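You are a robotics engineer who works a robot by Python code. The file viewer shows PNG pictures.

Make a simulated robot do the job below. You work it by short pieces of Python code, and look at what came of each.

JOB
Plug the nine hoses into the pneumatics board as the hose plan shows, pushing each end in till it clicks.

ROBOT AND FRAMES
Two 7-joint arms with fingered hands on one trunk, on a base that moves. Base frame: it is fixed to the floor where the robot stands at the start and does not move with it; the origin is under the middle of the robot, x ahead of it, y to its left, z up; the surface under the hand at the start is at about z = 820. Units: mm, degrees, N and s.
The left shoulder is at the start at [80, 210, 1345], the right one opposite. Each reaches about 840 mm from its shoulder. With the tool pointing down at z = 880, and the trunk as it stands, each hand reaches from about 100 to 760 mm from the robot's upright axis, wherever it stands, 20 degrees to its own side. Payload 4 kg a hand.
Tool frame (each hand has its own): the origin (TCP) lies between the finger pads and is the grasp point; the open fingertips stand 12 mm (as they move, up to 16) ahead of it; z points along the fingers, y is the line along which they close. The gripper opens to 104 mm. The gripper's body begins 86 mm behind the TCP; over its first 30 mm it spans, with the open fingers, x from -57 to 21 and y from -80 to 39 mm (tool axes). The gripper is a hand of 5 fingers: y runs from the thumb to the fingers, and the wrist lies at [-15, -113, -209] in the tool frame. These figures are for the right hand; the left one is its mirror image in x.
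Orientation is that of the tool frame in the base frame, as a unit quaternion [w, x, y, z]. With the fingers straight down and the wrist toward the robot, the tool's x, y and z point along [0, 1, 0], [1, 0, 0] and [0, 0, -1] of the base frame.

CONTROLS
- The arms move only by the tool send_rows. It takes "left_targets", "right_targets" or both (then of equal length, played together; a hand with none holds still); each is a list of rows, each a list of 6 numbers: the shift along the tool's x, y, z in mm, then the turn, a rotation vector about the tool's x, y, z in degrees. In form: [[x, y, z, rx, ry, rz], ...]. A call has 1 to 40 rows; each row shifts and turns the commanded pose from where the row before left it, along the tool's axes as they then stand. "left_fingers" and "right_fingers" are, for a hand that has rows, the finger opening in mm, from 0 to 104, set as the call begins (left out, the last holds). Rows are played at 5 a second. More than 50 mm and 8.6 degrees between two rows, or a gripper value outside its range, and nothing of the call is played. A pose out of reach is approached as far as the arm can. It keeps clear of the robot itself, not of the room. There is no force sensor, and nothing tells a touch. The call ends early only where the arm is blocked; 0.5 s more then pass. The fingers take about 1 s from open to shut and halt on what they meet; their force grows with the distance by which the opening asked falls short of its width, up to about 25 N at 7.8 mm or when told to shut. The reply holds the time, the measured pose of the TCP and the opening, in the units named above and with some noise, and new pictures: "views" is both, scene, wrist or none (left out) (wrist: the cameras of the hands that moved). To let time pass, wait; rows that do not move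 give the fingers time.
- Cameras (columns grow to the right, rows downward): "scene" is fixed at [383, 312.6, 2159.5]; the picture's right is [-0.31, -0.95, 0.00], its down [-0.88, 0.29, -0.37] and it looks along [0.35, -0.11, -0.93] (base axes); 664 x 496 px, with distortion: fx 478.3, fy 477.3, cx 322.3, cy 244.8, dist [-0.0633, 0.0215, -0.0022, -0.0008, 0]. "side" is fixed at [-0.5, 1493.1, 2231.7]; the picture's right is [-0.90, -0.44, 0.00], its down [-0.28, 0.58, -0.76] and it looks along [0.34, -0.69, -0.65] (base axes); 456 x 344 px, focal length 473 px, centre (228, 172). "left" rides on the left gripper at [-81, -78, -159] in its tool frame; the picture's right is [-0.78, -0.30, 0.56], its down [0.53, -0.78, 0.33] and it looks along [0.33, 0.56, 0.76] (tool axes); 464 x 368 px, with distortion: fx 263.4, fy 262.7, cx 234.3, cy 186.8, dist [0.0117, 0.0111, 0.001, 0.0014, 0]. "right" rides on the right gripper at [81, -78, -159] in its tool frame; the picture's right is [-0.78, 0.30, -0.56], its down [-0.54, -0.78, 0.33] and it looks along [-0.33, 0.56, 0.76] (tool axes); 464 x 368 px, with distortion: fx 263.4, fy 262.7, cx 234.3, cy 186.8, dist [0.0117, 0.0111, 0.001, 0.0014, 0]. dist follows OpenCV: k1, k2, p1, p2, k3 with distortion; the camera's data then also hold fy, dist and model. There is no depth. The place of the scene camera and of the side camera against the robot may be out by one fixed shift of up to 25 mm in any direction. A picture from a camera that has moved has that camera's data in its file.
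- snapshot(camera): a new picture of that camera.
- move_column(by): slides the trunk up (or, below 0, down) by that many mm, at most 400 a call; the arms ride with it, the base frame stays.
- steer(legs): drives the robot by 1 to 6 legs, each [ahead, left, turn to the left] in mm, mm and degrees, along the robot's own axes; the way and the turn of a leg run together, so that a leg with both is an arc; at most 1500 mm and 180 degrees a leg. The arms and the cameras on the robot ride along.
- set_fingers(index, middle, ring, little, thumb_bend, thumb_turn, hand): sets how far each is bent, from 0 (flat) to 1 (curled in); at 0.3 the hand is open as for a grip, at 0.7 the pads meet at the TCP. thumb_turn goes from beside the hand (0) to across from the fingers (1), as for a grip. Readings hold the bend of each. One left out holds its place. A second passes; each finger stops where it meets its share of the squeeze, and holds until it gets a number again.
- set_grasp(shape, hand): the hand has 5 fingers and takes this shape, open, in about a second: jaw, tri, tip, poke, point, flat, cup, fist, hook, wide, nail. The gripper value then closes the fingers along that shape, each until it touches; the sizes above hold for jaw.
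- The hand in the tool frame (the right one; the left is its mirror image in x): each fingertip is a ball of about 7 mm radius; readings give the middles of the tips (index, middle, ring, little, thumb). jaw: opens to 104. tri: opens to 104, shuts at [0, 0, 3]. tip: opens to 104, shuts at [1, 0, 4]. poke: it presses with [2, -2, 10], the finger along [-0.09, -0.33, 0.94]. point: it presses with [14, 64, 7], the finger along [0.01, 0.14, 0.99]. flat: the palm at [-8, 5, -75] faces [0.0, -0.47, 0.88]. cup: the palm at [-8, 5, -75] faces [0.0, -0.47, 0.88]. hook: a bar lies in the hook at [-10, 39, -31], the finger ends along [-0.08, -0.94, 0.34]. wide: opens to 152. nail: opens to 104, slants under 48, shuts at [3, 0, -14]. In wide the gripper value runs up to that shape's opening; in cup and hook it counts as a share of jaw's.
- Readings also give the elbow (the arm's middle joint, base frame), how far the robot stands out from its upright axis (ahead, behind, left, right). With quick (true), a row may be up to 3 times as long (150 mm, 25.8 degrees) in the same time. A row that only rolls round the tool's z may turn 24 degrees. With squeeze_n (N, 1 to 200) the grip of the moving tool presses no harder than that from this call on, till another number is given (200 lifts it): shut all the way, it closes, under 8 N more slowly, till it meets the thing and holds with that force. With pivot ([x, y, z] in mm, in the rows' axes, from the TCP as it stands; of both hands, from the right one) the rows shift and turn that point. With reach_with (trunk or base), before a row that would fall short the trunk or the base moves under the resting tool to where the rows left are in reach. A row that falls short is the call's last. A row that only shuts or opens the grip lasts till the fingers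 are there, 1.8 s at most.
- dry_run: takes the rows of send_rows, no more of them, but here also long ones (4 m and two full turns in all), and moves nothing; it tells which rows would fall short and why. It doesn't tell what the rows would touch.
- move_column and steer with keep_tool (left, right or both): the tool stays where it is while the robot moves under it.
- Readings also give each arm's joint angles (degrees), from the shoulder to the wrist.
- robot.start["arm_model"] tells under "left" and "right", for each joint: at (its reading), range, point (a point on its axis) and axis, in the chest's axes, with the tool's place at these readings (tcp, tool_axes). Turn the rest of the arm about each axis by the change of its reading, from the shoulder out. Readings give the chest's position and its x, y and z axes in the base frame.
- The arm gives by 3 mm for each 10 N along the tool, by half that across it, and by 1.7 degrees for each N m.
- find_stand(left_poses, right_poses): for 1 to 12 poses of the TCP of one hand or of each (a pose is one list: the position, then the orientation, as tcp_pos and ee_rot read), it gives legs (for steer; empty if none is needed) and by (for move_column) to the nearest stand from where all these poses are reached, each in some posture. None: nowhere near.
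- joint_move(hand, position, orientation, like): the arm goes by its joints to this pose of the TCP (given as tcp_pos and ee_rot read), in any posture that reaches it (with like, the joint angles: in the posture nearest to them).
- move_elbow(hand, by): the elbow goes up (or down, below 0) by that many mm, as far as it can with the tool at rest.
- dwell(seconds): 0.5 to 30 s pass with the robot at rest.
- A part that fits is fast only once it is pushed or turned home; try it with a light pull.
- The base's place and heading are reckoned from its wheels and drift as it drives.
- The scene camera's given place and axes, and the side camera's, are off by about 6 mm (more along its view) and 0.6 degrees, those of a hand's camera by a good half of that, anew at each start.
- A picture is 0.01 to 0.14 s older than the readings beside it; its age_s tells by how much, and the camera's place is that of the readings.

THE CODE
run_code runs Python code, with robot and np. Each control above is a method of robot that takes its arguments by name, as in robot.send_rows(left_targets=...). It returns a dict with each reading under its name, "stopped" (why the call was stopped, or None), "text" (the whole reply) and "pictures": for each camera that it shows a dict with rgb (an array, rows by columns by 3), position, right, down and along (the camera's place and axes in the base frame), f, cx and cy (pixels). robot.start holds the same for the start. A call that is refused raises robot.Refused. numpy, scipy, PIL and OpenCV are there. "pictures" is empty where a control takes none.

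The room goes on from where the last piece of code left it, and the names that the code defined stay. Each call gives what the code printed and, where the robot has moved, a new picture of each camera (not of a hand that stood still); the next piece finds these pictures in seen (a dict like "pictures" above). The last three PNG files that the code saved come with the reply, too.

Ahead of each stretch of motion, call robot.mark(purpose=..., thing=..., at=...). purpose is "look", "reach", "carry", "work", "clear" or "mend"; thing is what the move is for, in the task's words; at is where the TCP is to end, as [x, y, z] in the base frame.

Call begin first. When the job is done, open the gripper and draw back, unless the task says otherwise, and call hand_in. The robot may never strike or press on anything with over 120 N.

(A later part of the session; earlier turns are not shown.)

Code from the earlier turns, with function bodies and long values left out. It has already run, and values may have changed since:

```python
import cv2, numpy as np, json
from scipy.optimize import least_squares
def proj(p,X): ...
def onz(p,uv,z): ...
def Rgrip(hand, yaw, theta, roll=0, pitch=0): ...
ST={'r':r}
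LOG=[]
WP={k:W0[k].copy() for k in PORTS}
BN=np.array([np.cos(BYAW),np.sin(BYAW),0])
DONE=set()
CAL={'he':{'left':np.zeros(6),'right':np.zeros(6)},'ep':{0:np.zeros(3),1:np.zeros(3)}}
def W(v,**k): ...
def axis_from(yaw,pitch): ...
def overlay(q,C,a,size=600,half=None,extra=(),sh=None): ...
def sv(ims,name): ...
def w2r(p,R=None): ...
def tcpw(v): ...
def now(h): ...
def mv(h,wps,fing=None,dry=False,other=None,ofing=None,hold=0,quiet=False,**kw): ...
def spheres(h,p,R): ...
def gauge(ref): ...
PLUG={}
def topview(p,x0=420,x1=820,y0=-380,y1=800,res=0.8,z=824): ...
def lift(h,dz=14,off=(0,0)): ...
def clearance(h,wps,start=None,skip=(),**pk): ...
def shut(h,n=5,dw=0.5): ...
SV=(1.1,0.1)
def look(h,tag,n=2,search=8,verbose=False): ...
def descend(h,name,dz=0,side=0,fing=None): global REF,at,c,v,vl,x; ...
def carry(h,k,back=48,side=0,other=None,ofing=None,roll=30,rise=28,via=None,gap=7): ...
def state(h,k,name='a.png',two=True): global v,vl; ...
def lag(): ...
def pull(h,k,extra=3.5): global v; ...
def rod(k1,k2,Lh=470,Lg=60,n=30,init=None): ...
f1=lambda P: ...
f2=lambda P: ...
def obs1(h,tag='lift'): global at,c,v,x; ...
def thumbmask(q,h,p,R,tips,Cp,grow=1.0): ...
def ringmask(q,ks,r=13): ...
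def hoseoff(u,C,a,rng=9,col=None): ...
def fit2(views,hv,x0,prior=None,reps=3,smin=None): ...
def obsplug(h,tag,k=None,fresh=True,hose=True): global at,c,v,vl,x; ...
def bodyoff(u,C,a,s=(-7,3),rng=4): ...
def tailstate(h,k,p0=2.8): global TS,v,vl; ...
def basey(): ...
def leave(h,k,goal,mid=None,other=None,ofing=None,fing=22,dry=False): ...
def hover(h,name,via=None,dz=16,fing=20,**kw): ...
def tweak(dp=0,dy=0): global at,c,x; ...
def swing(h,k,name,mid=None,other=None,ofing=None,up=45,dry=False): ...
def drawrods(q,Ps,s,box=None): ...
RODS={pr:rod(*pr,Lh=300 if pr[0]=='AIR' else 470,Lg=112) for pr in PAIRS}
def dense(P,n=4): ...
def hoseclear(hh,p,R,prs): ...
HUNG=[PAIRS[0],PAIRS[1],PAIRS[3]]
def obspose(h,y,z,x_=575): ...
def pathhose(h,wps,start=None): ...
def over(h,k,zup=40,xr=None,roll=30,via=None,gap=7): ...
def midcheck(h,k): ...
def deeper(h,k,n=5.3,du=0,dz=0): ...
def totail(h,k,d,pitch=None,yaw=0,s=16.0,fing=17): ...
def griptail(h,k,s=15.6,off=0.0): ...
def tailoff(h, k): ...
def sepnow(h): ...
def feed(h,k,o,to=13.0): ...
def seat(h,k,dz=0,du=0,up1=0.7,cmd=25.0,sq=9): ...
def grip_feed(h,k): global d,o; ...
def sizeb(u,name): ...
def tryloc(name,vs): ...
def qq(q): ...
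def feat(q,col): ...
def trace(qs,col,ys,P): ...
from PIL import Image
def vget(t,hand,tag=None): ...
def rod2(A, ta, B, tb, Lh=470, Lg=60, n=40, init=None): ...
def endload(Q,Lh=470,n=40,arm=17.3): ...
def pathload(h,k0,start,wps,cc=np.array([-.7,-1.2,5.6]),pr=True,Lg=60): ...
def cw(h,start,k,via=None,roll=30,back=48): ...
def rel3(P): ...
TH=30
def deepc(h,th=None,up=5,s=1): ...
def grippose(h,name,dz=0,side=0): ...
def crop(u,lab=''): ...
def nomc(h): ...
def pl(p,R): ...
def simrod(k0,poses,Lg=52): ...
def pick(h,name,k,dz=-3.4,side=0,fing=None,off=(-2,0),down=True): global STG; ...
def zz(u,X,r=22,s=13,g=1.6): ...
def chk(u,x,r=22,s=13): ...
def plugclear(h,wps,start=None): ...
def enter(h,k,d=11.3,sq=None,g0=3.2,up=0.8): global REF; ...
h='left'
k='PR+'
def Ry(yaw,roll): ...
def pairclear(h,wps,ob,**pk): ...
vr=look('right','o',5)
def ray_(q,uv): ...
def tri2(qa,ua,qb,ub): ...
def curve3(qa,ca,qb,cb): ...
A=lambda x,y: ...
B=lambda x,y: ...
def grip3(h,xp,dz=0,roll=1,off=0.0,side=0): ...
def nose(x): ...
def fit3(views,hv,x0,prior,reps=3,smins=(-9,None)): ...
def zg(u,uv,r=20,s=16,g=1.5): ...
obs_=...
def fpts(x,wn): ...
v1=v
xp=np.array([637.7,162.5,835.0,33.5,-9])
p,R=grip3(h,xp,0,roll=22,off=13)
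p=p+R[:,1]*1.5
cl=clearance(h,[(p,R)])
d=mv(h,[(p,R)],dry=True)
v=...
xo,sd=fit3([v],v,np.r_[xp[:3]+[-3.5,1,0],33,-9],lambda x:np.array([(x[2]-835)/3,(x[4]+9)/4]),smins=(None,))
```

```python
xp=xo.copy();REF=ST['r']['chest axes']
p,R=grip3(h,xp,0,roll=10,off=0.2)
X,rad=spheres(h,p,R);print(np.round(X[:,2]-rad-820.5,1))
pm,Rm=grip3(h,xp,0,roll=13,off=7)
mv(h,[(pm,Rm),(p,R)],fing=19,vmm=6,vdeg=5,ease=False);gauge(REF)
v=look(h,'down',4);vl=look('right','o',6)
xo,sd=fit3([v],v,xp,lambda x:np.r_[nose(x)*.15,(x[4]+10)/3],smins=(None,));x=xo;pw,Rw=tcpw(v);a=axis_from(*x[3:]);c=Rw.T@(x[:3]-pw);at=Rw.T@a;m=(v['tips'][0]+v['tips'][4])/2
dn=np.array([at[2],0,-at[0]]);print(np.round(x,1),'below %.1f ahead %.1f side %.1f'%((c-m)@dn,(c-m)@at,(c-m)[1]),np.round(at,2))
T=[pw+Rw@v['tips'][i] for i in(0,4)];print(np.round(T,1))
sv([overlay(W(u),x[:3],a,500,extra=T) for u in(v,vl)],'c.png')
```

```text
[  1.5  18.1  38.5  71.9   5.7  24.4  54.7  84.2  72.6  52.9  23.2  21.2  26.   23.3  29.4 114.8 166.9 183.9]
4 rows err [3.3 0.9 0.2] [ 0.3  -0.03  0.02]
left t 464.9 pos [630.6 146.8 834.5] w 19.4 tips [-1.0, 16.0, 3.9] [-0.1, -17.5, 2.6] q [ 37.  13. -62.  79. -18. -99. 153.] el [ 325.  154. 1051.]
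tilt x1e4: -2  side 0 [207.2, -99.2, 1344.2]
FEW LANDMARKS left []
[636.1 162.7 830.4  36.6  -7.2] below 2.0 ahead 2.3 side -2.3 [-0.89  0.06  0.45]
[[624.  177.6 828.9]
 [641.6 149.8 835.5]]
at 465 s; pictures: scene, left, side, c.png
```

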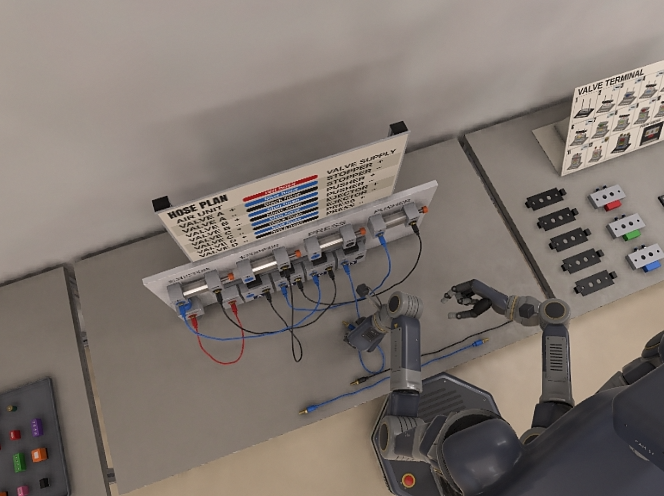

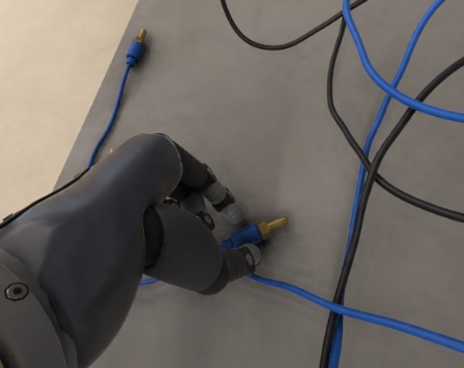

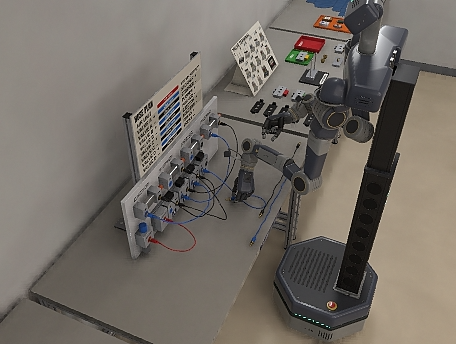

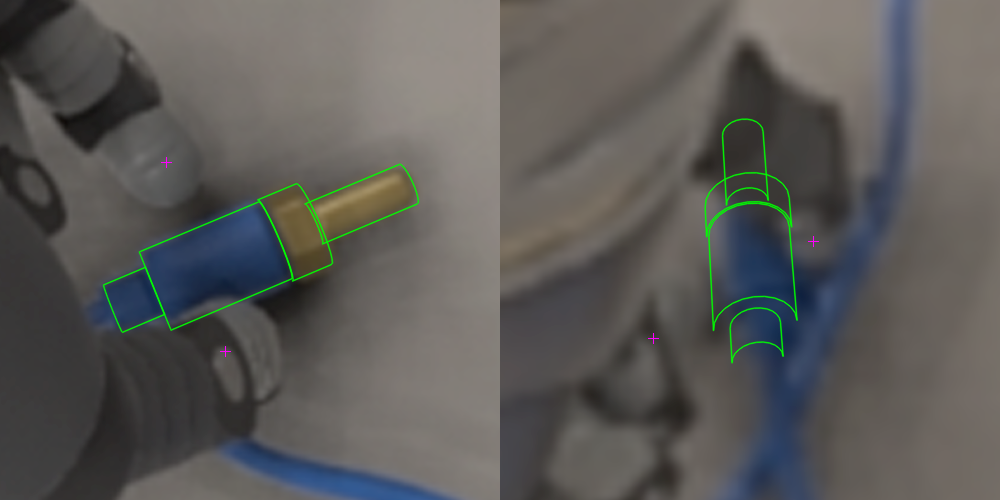

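```python
xp=x.copy();xp[3]-=1
p,R=grip3(h,xp,0,roll=7,off=-0.9,side=-0.8);print(np.round(p-now(h)[0],1))
mv(h,[(p,R)],vmm=4,vdeg=4,ease=False);gauge(REF)
v=look(h,'down',4)
def meas3(x0):
    global x,c,at
    x,sd=fit3([v],v,x0,lambda x:np.r_[nose(x)*.15,(x[4]+7)/3],smins=(None,));pw,Rw=tcpw(v);a=axis_from(*x[3:]);c=Rw.T@(x[:3]-pw);at=Rw.T@a;m=(v['tips'][0]+v['tips'][4])/2
    dn=np.array([at[2],0,-at[0]]);print(np.round(x,1),'below %.1f ahead %.1f side %.1f'%((c-m)@dn,(c-m)@at,(c-m)[1]),np.round(at,2))
    T=[pw+Rw@v['tips'][i] for i in(0,4)];print(np.round(T,1));sv([overlay(W(v),x[:3],a,500,extra=T)],'c.png');return (c-m)@dn,(c-m)@at,(c-m)[1]
e=meas3(xp)
```

```text
[ 0.7 -2.4 -1.7]
2 rows err [ 2.  -0.2  0.9] [-0.24  0.09  0.05]
left t 465.8 pos [630.3 144.4 834.1] w 19.4 tips [-1.0, 16.0, 3.9] [-0.1, -17.5, 2.6] q [  32.   15.  -62.   76.  -18. -102.  160.] el [ 339.  159. 1053.]
tilt x1e4: -5  side 1 [207.6, -99.2, 1344.1]
FEW LANDMARKS left []
[637.  162.2 829.1  37.2  -4.5] below 2.5 ahead 2.7 side -2.2 [-0.89  0.02  0.45]
[[624.2 176.4 829. ]
 [642.9 149.  834. ]]
at 466 s; pictures: scene, side, c.png
```

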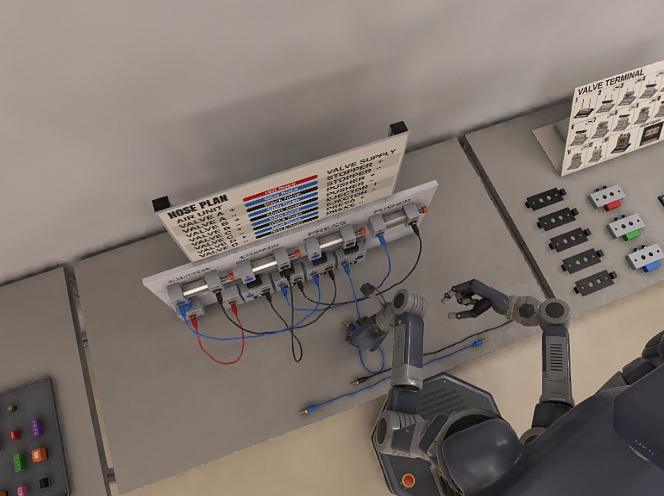

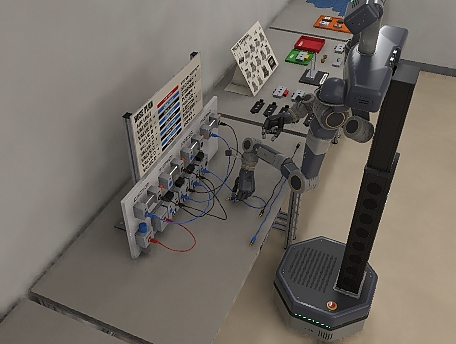

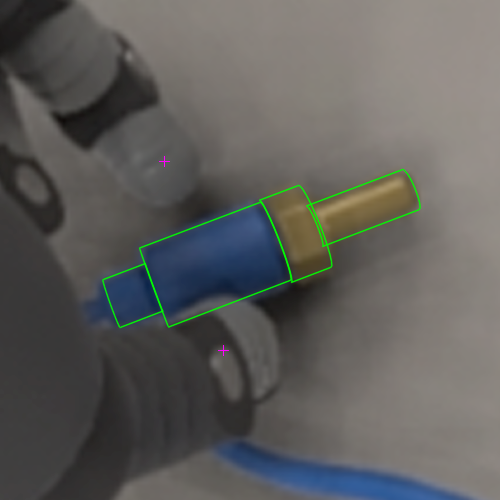

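```python
REF=ST['r']['chest axes'];xp=np.r_[x[:2],828.2,35.0,-4.0]
p,R=grip3(h,xp,0,roll=2.0,off=0,side=0.3);m_=p+R@np.array([0,-.6,3.8]);p[2]+=826.2-m_[2];print(np.round(p-now(h)[0],1))
d=mv(h,[(p,R)],dry=True,vmm=4,vdeg=4,ease=False)
if 'every row' in d['text']:
    mv(h,[(p,R)],vmm=4,vdeg=4,ease=False);gauge(REF);v=look(h,'down',4);e=meas3(xp)
```

```text
[ 1.5 -2.7 -4.6]
2 rows: every row is in reach
2 rows err [ 2.2 -1.9  3.8] [ 0.52  0.11 -0.14]
left t 466.7 pos [632.  141.1 833.4] w 16.3 tips [0.3, 16.3, 3.6] [-0.1, -17.5, 2.6] q [  26.   17.  -63.   70.  -20. -104.  164.] el [ 353.  160. 1058.]
tilt x1e4: 12  side 1 [206.2, -99.7, 1344.5]
FEW LANDMARKS left []
[638.5 158.9 828.7  38.7  -1.1] below 1.4 ahead 3.2 side -2.4 [-0.89  0.06  0.46]
[[624.8 172.9 829.1]
 [644.1 145.2 831.1]]
at 467 s; pictures: scene, left, side, c.png
```

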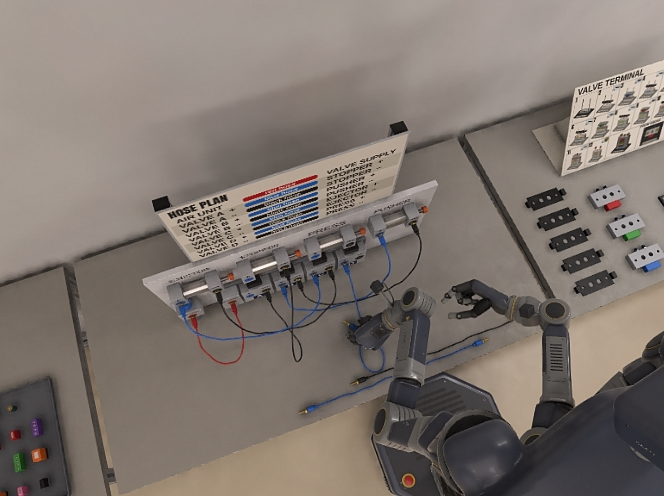

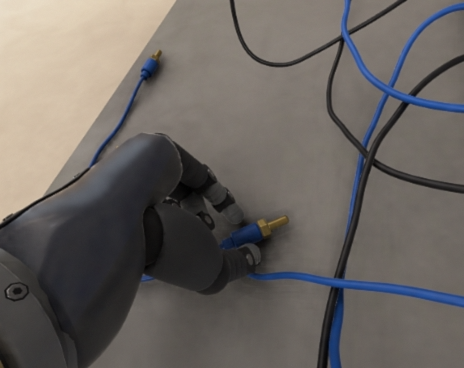

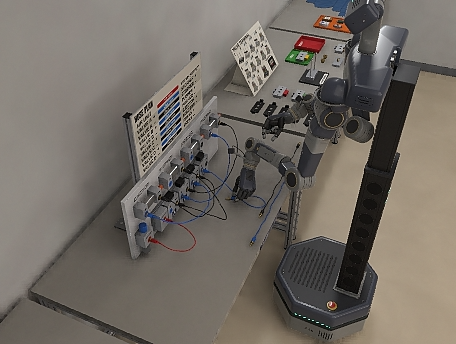

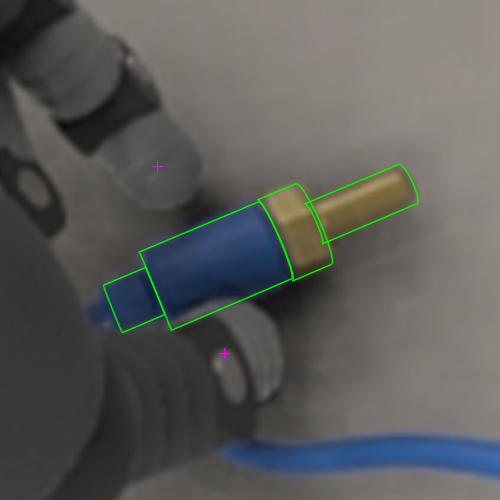

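```python
shut(h,5);print(sepnow(h));gauge(REF)
if sepnow(h)>22.5:
    robot.mark(purpose='carry',thing='blue hose end to PRESS +',at=[float(t) for t in w2r(WP[k]-BN*42)])
    p0,R0=now(h);R1=Rgrip(h,31,TH,8,-3);mv(h,[(p0+[-5,5,24],R1)],vmm=7,vdeg=3,ease=False);obs1(h);STG=[v]
    Image.fromarray(np.hstack([crop(vget(453.3,'left'),'lost'),crop(vget(269.6,'left'),'held'),crop(v,'now')])).save('a.png')
```

```text
left t 468.3 pos [631.5 141.2 833.2] w 5.3 tips [-1.0, 12.3, 5.7] [-1.3, -11.8, 2.6] q [  26.   17.  -63.   70.  -20. -104.  164.] el [ 355.  157. 1055.]
[0.64, 0.98, 1.0, 1.0, 0.67, 1.0]
24.300411519149222
tilt x1e4: 12  side 1 [206.2, -99.7, 1344.4]
4 rows err [-0.1 -0.5 -2.8] [-0.9  -0.03 -0.06]
left t 469.6 pos [626.6 145.9 854.4] w 0.1 tips [-1.4, 5.5, 5.5] [-0.4, -6.5, 3.9] q [ 38.   7. -60.  84. -30. -97. 152.] el [ 297.  139. 1045.]
FEW LANDMARKS left []
plug [636.69 158.08 849.46  34.59  -5.26] sd [0.05 0.08 0.29 0.26 0.36] rms 8.9
in hand [-1.3 -9.5  8.3] theta 31.3 yaw 3.8 below tips 2.9 ahead 1.6 side -9.0 sep 12.0
at 470 s; pictures: scene, left, side, c.png, a.png
```

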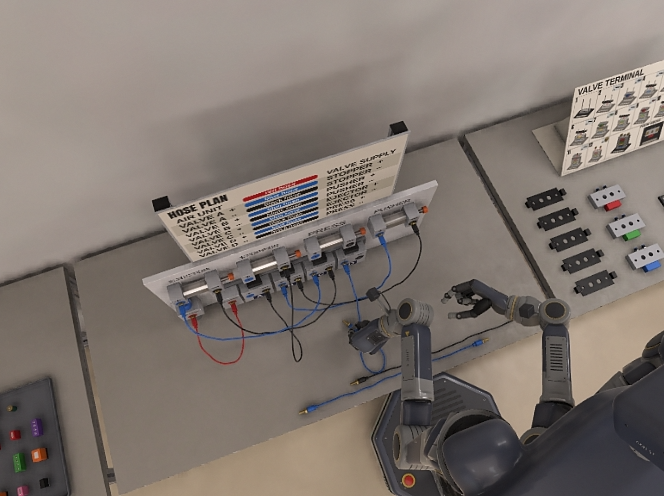

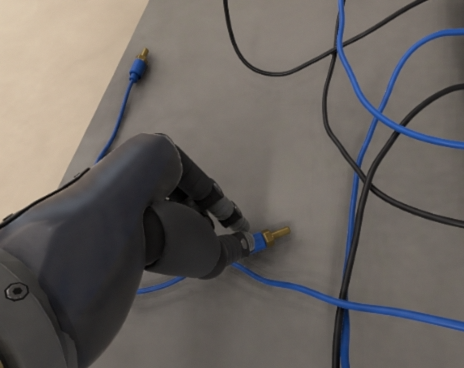

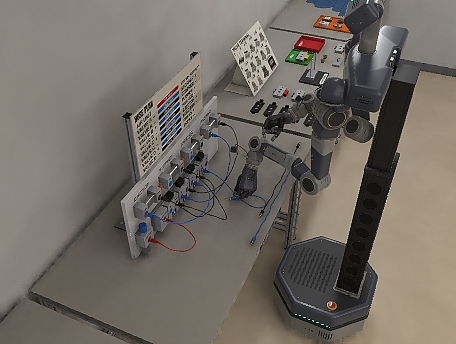

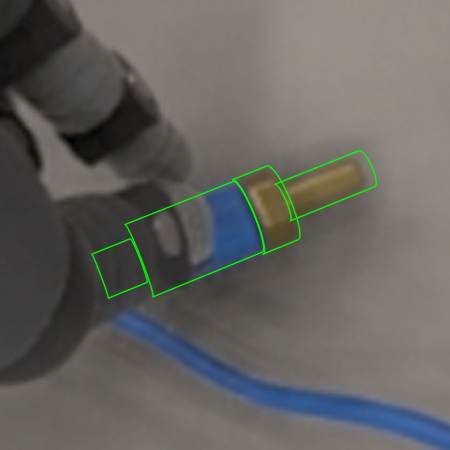

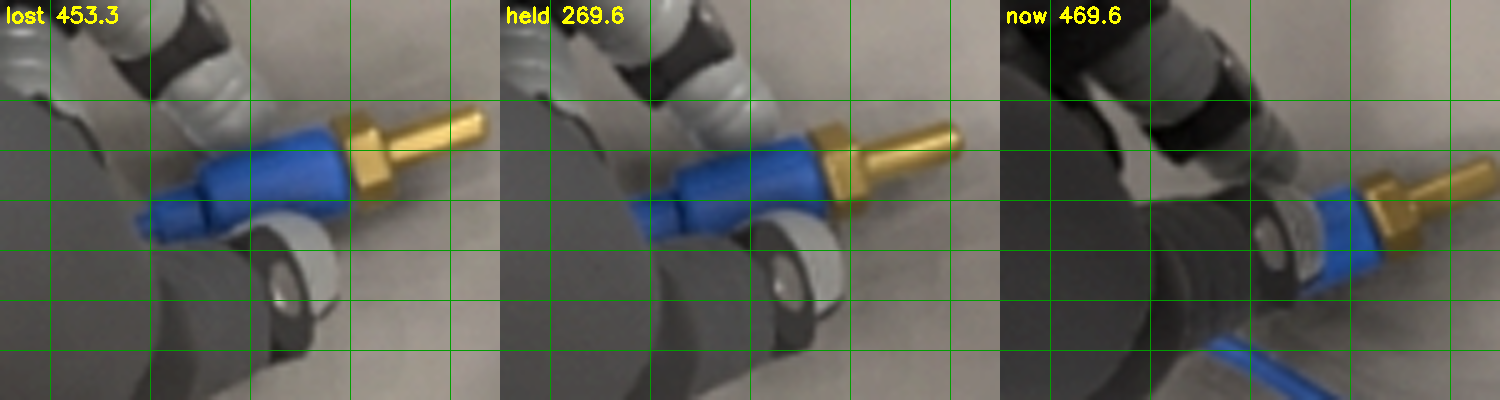

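```python
v=look(h,'hover',4);vr=look('right','o',6);q=W(v)
X0=onz(q,proj(q,x[:3])[0],830.);print(np.round(X0,1))
xo,sd=fit3([v],v,np.r_[X0,35,-9],lambda x:np.r_[nose(x),(x[4]+9)/2],smins=(2,));print(np.round(xo,1),np.round(sd,1))
sv([overlay(W(u),xo[:3],axis_from(*xo[3:]),500) for u in(v,vr)],'c.png')
sv([topview(W(v),570,700,100,220,.15)],'a.png')
for e_ in LOG[-9:]: print(e_[0],e_[1]['t'],e_[1]['left_bend'],e_[1]['left_gripper_width'],e_[1]['left_fingertips'][0],e_[1]['left_fingertips'][4])
```

```text
FEW LANDMARKS left []
[634.9 161.9 830. ]
[636.  162.8 828.5  34.9  -4.9] [0.1 0.1 0.3 0.3 0.9]
move left 459.8 [0.7, 0.99, 1.0, 1.0, 0.7, 1.0] 0.0 [-2.0, 4.2, 4.6] [1.3, -4.6, 2.5]
move left 462.2 [0.62, 0.93, 0.95, 0.96, 0.62, 1.0] 21.5 [0.1, 16.5, 4.3] [0.1, -17.5, 3.5]
move left 463.7 [0.61, 0.93, 0.95, 0.96, 0.61, 1.0] 23.3 [0.5, 17.7, 3.8] [0.0, -19.0, 2.5]
move left 464.9 [0.63, 0.93, 0.95, 0.96, 0.63, 1.0] 19.4 [-1.0, 16.0, 3.9] [-0.1, -17.5, 2.6]
move left 465.8 [0.63, 0.93, 0.95, 0.96, 0.64, 1.0] 19.4 [-1.0, 16.0, 3.9] [-0.1, -17.5, 2.6]
move left 466.7 [0.62, 0.93, 0.95, 0.96, 0.63, 1.0] 16.3 [0.3, 16.3, 3.6] [-0.1, -17.5, 2.6]
close 467.8 [0.64, 0.95, 0.98, 0.99, 0.67, 1.0] 5.5 [-1.0, 12.3, 5.7] [-1.3, -11.8, 2.6]
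dwell 468.3 [0.64, 0.98, 1.0, 1.0, 0.67, 1.0] 5.3 [-1.0, 12.3, 5.7] [-1.3, -11.8, 2.6]
move left 469.6 [0.67, 0.93, 0.95, 0.96, 0.7, 1.0] 0.1 [-1.4, 5.5, 5.5] [-0.4, -6.5, 3.9]
at 470 s; pictures: c.png, a.png
```

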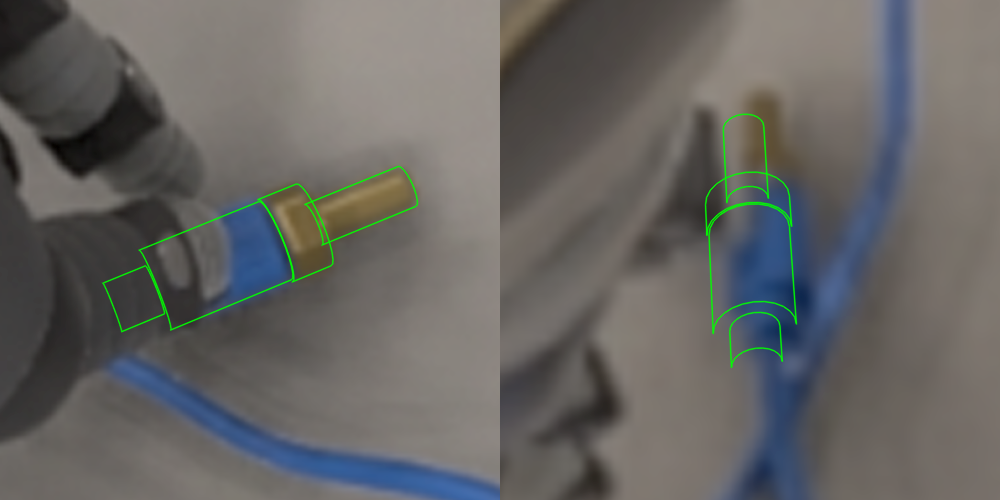

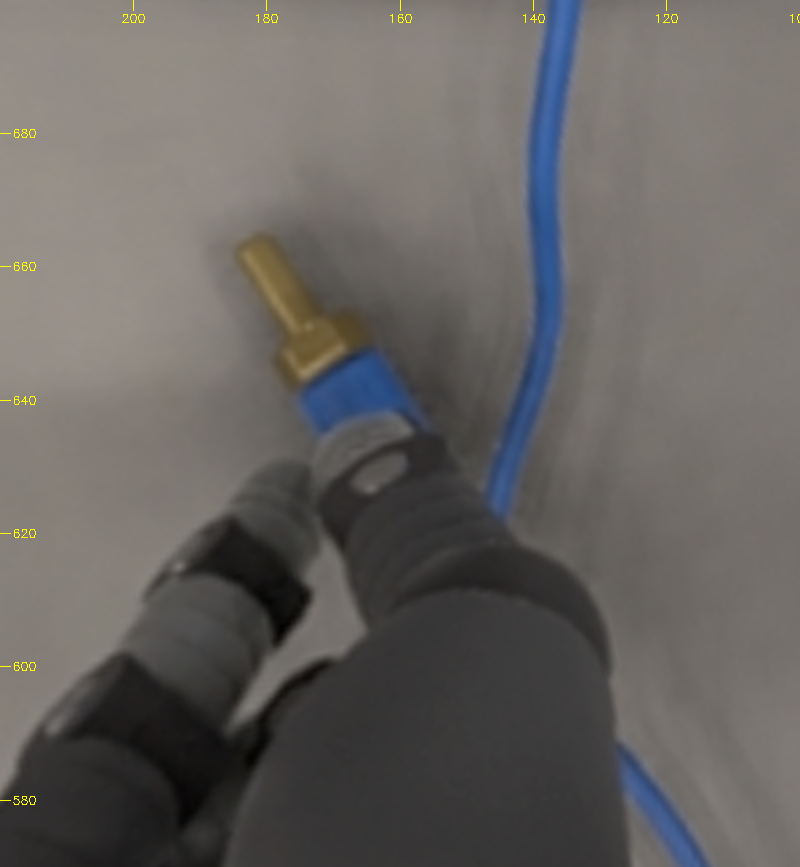

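```python
xp=xo.copy();xp[3]=34.0;xp[4]=-5
def gpose(s,zm,roll=3,side=0.0):
    R=Rgrip(h,xp[3],TH,roll,xp[4]);a=axis_from(xp[3],0);M_=xp[:3]+s*a+R[:,1]*side;M_[2]=zm;return M_-R@np.array([0,-.6,3.8]),R
wps=[gpose(8,848,5,1),gpose(9,836,3,1),gpose(6,831.5,3,.5),gpose(1,830.5,3,0)]
pathhose(h,wps);cl=clearance(h,wps);d=mv(h,wps,dry=True,vmm=6,vdeg=4,ease=False)
if 'every row' in d['text'] and cl>3:
    robot.mark(purpose='mend',thing='blue hose end that slipped, for PRESS +',at=[float(t) for t in w2r(wps[-1][0])])
    mv(h,wps,fing=18,squeeze_n=5,vmm=6,vdeg=4,ease=False);REF=ST['r']['chest axes'];v=look(h,'down',4);e=meas3(xp)
```

```text
left hose clearance along path [23, 27]
clear: board (98.4, 0, 17) table 3 other hand 13 plugs (81.1, 'PU+', 1, 17)
7 rows: every row is in reach
7 rows err [ 2.6 -1.1 -0.8] [ 0.04  0.14 -0.14]
left t 471.7 pos [634.6 145.  833.1] w 19.4 tips [0.5, 15.0, 3.6] [0.3, -17.0, 2.6] q [  27.   16.  -59.   72.  -22. -102.  160.] el [ 346.  155. 1055.]
FEW LANDMARKS left []
[635.5 161.6 829.7  36.4  -5.7] below 1.7 ahead -3.1 side -0.8 [-0.86  0.04  0.51]
[[628.8 177.4 829.7]
 [646.6 150.9 832.3]]
at 472 s; pictures: scene, left, side, c.png
```

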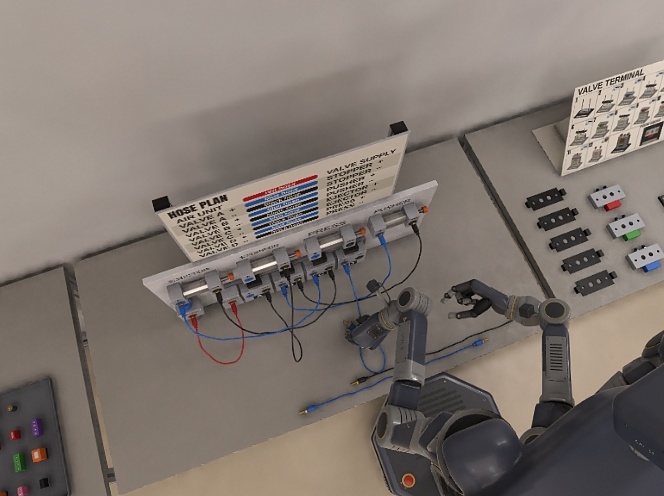

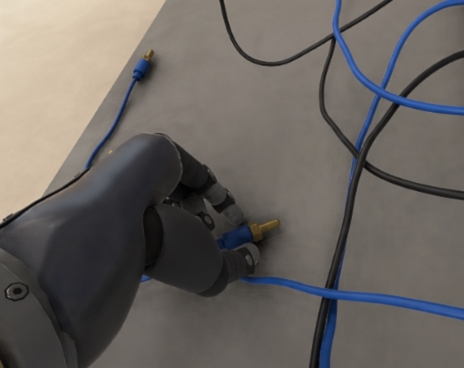

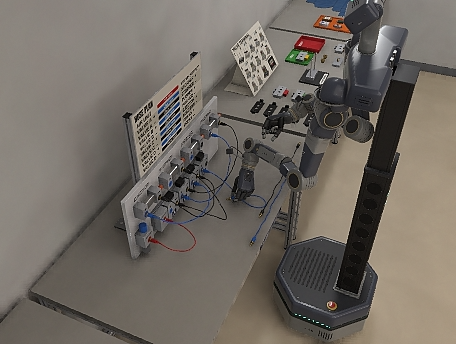

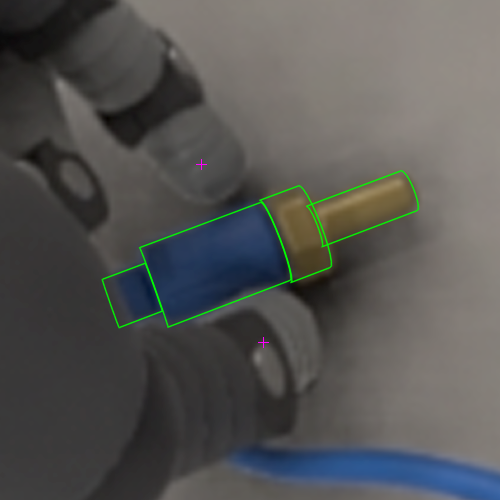

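```python
p0,R0=now(h);a=axis_from(x[3],0)
mv(h,[(p0-3*a+[0,0,-3.6]-R0[:,1]*.3,R0)],vmm=2.5,ease=False);gauge(REF);v=look(h,'down',4);e=meas3(x.copy())
vl=look('right','o',5);Image.fromarray(np.hstack([zg(v,(245,255),32,11),cv2.resize(zg(vl,(175,250),20,17),(715,715))])).save('a.png')
```

```text
2 rows err [ 2.2 -0.3  2. ] [ 0.33 -0.05  0.05]
left t 472.6 pos [633.2 145.3 832.4] w 19.9 tips [-1.3, 15.2, 4.1] [0.3, -17.0, 2.6] q [  26.   16.  -59.   72.  -22. -102.  161.] el [ 344.  154. 1054.]
tilt x1e4: 5  side 1 [206.6, -99.1, 1344.3]
FEW LANDMARKS left []
[634.7 161.  829.   36.7  -5.3] below 0.2 ahead -3.0 side -1.7 [-0.86  0.05  0.51]
[[628.  177.9 827.8]
 [644.3 150.2 829.9]]
at 473 s; pictures: scene, side, c.png, a.png
```

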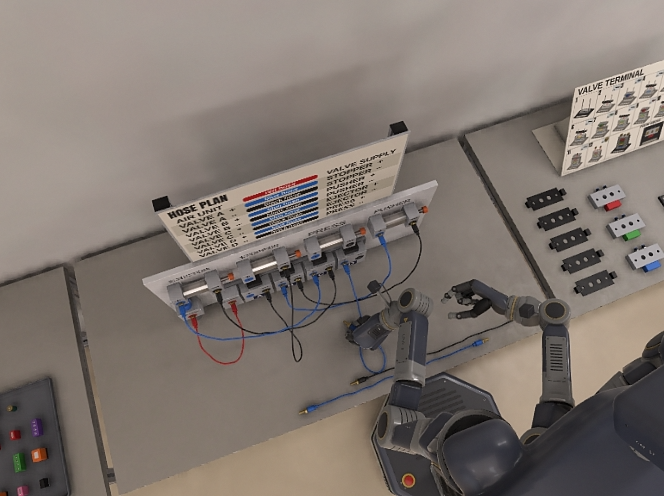

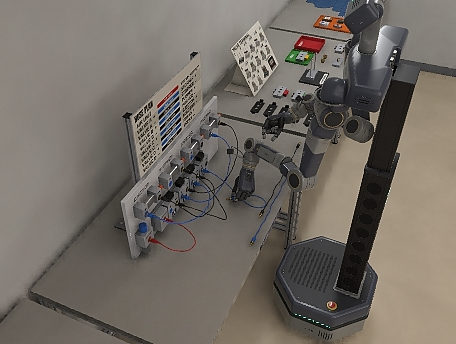

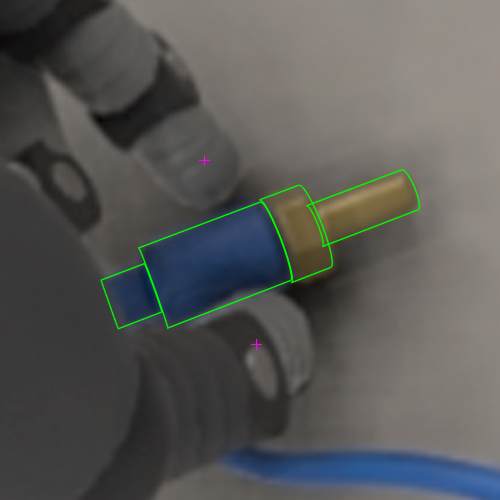

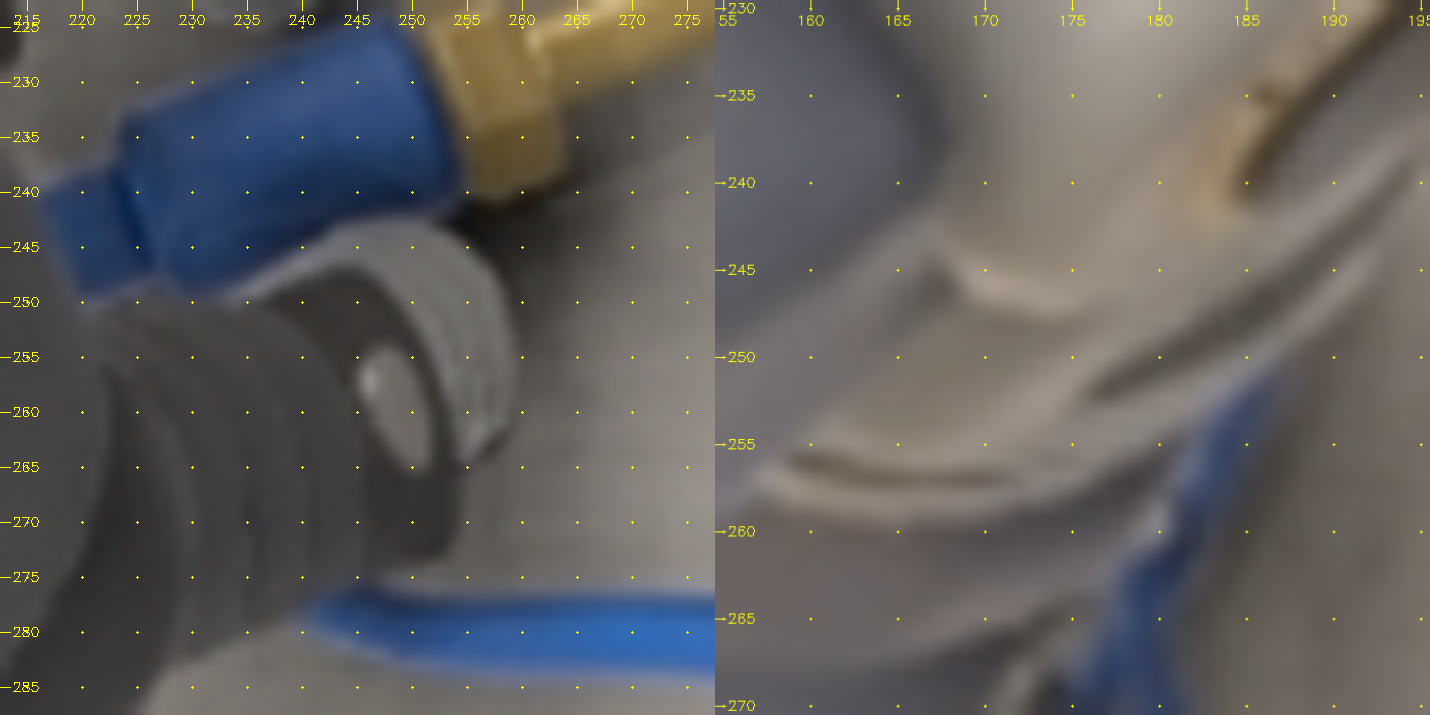

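```python
shut(h,5);print(sepnow(h));gauge(REF)
if sepnow(h)>22.5:
    v=look(h,'shut',3);S0=v
    robot.mark(purpose='carry',thing='blue hose end to PRESS +',at=[float(t) for t in w2r(WP[k]-BN*42)])
    lift(h,18,off=(-2,3));obs1(h);STG=[v]
    Image.fromarray(np.hstack([crop(vget(269.6,'left'),'held'),crop(S0,'shut'),crop(v,'now')])).save('a.png')
```

```text
left t 473.7 pos [632.7 144.9 832.7] w 5.4 tips [-0.5, 11.3, 4.8] [0.2, -12.6, 3.1] q [  26.   16.  -59.   72.  -22. -102.  161.] el [ 344.  154. 1054.]
[0.64, 0.96, 0.98, 0.99, 0.68, 1.0]
23.970607001075294
tilt x1e4: 11  side 2 [205.5, -99.2, 1346.5]
FEW LANDMARKS left []
4 rows err [ 3.1 -2.7 -5.4] [-0.49  0.14 -0.34]
left t 475.0 pos [630.7 146.5 846.2] w 3.8 tips [-0.5, 11.3, 4.8] [-0.9, -13.1, 2.8] q [  28.   14.  -59.   75.  -24. -104.  158.] el [ 338.  155. 1050.]
FEW LANDMARKS left []
plug [631.8  162.62 843.15  35.    -5.05] sd [0.1  0.16 0.28 0.37 0.36] rms 6.2
in hand [ 2.9 -0.3  4.2] theta 30.2 yaw 1.2 below tips 2.1 ahead -2.9 side 0.6 sep 24.4
at 475 s; pictures: scene, left, side, c.png, a.png
```

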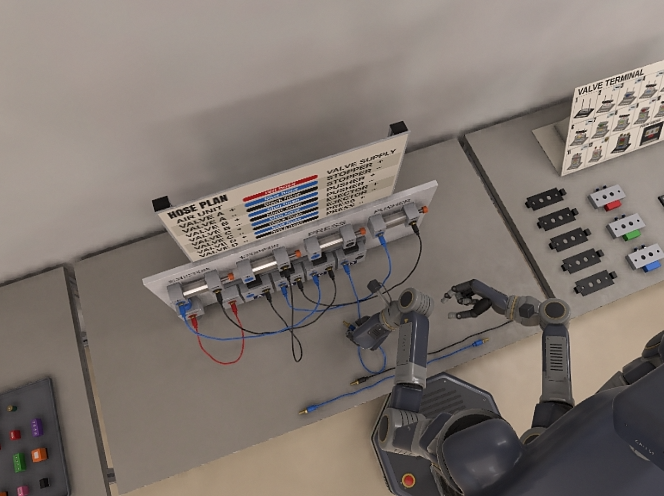

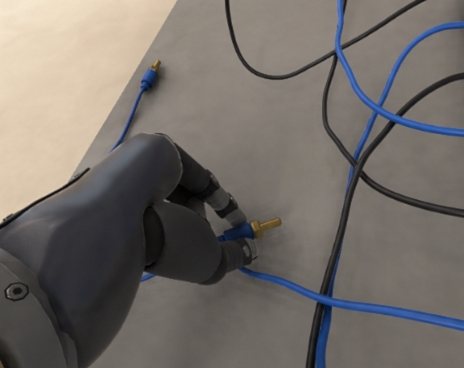

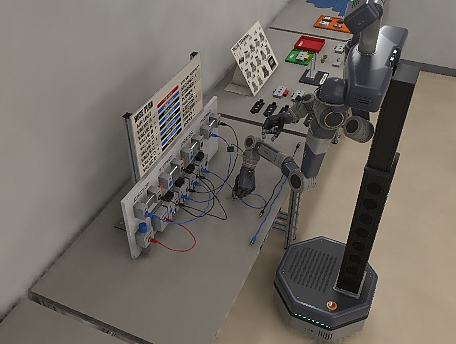

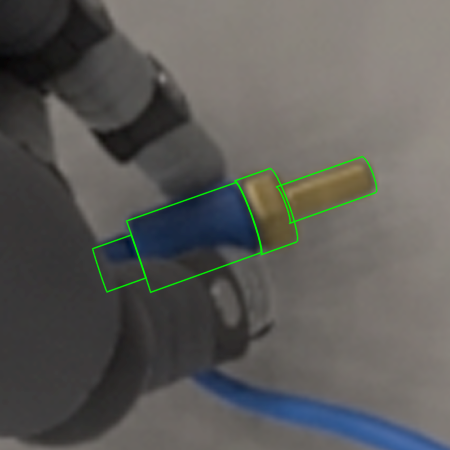

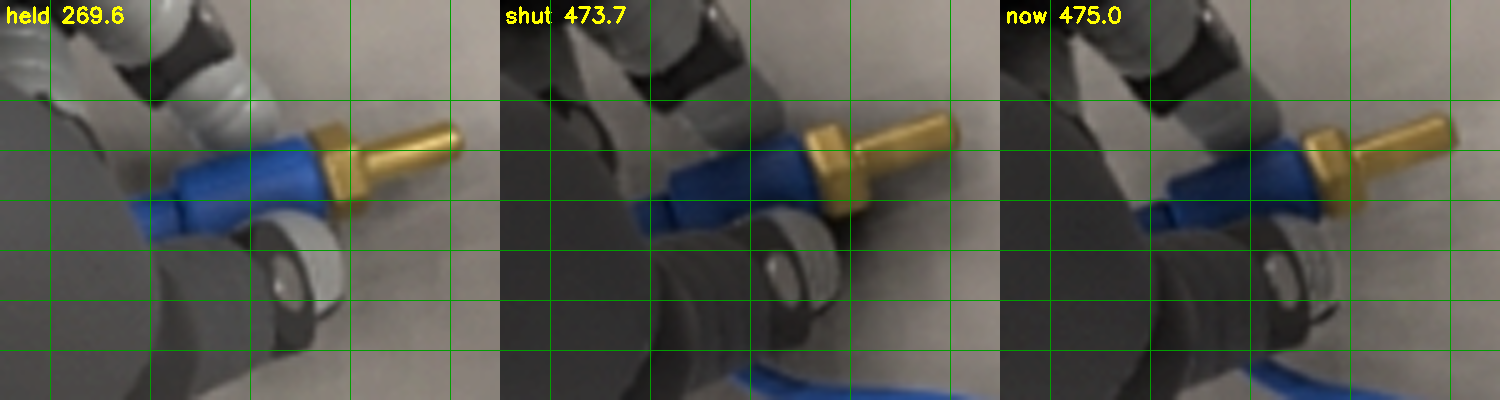

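```python
import inspect
print(HUNG, RODS.keys(), PLUG, DONE)
print(now('left'), now('right'), c, at)
```

```text
[('B+', 'PU+'), ('B-', 'PU-'), ('C-', 'EJ-'), ('AIR', 'SUP'), ('C+', 'EJ+'), ('A-', 'ST-')] dict_keys([('B+', 'PU+'), ('B-', 'PU-'), ('C+', 'EJ+'), ('C-', 'EJ-'), ('A+', 'ST+'), ('A-', 'ST-'), ('D+', 'PR+'), ('D-', 'PR-'), ('AIR', 'SUP')]) {'L1': array([735.22411925, 386.32767787, 827.        ,  91.27243227]), 'R1': array([ 761.47205333, -111.16035039,  826.9653956 ,  -85.07306291]), 'L2': array([702.77683212, 598.26696114, 827.02992595,  82.30060692]), 'R2': array([714.74514734, 123.73126992, 827.09190715, -88.36079341]), 'L3': array([655.09208331, 680.5603738 , 827.03215956,  88.76791338]), 'R3': array([ 673.99130052,  215.46809973,  827.26617509, -112.43972029]), 'L4': array([604.84135862, 719.41868155, 827.0436669 ,  93.71871895]), 'R4': array([622.25709294, 212.17937048, 827.17009489, -88.55199081]), 'L5': array([588.77509469, 400.71789878, 826.99127203,  90.90614653]), 'R5': array([ 575.14350318,  349.0785736 ,  827.00477479, -113.11277763]), 'L6': array([670.27055065, 603.52890414, 827.00849515,  64.18034286]), 'R6': array([ 599.5323318 , -116.55646655,  826.97515268,  -82.65927403]), 'L7': array([629.60126829, 183.8954803 , 827.00576676,  64.1737368 ]), 'R7': array([ 556.71099163, -248.97313826,  827.05134313,  -95.10441998]), 'L8': array([492.90865274, 184.87931429, 827.        ,  90.22616242]), 'L9': array([464.01147945, 339.82197859, 827.        ,  89.62382334]), 'R9': array([ 486.4158298 , -164.16351321,  827.        ,  -87.81644749]), 'R8': array([ 516., -320.,  827.,  -88.])} {'PU+', 'B+', 'EJ+', 'AIR', 'PU-', 'C-', 'SUP', 'EJ-', 'ST-', 'B-', 'C+', 'A-', 'D+'}
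(array([632.19833224, 163.54307702, 848.14661636]), array([[-0.73808402, -0.55922868,  0.37748544],
       [-0.52376324,  0.82758362,  0.2019342 ],
       [-0.42532817, -0.04866859, -0.90372967]])) (array([ 575.40112255,  -55.38704105, 1029.2       ]), array([[-0.00110894,  0.99999054, -0.00420482],
       [ 0.53227829,  0.00414993,  0.84655927],
       [ 0.84656872, -0.00129935, -0.53227786]])) [ 2.90249629 -0.29728594  4.17383416] [-0.86402606  0.0207865   0.50301777]
at 475 s; pictures: none, as the robot has not moved
```

```python
from PIL import Image
s1=robot.snapshot(camera='scene');s2=robot.snapshot(camera='left');s3=robot.snapshot(camera='right')
def big(im,f): return cv2.resize(im,None,fx=f,fy=f,interpolation=cv2.INTER_CUBIC)
Image.fromarray(big(s1['pictures']['scene']['rgb'],2)).save('a.png')
Image.fromarray(big(s2['pictures']['left']['rgb'],2.5)).save('b.png')
Image.fromarray(big(s3['pictures']['right']['rgb'],2.5)).save('c.png')
print(s1['text'][:1500])
```

```text
taken
at 475 s; pictures: a.png, b.png, c.png
```

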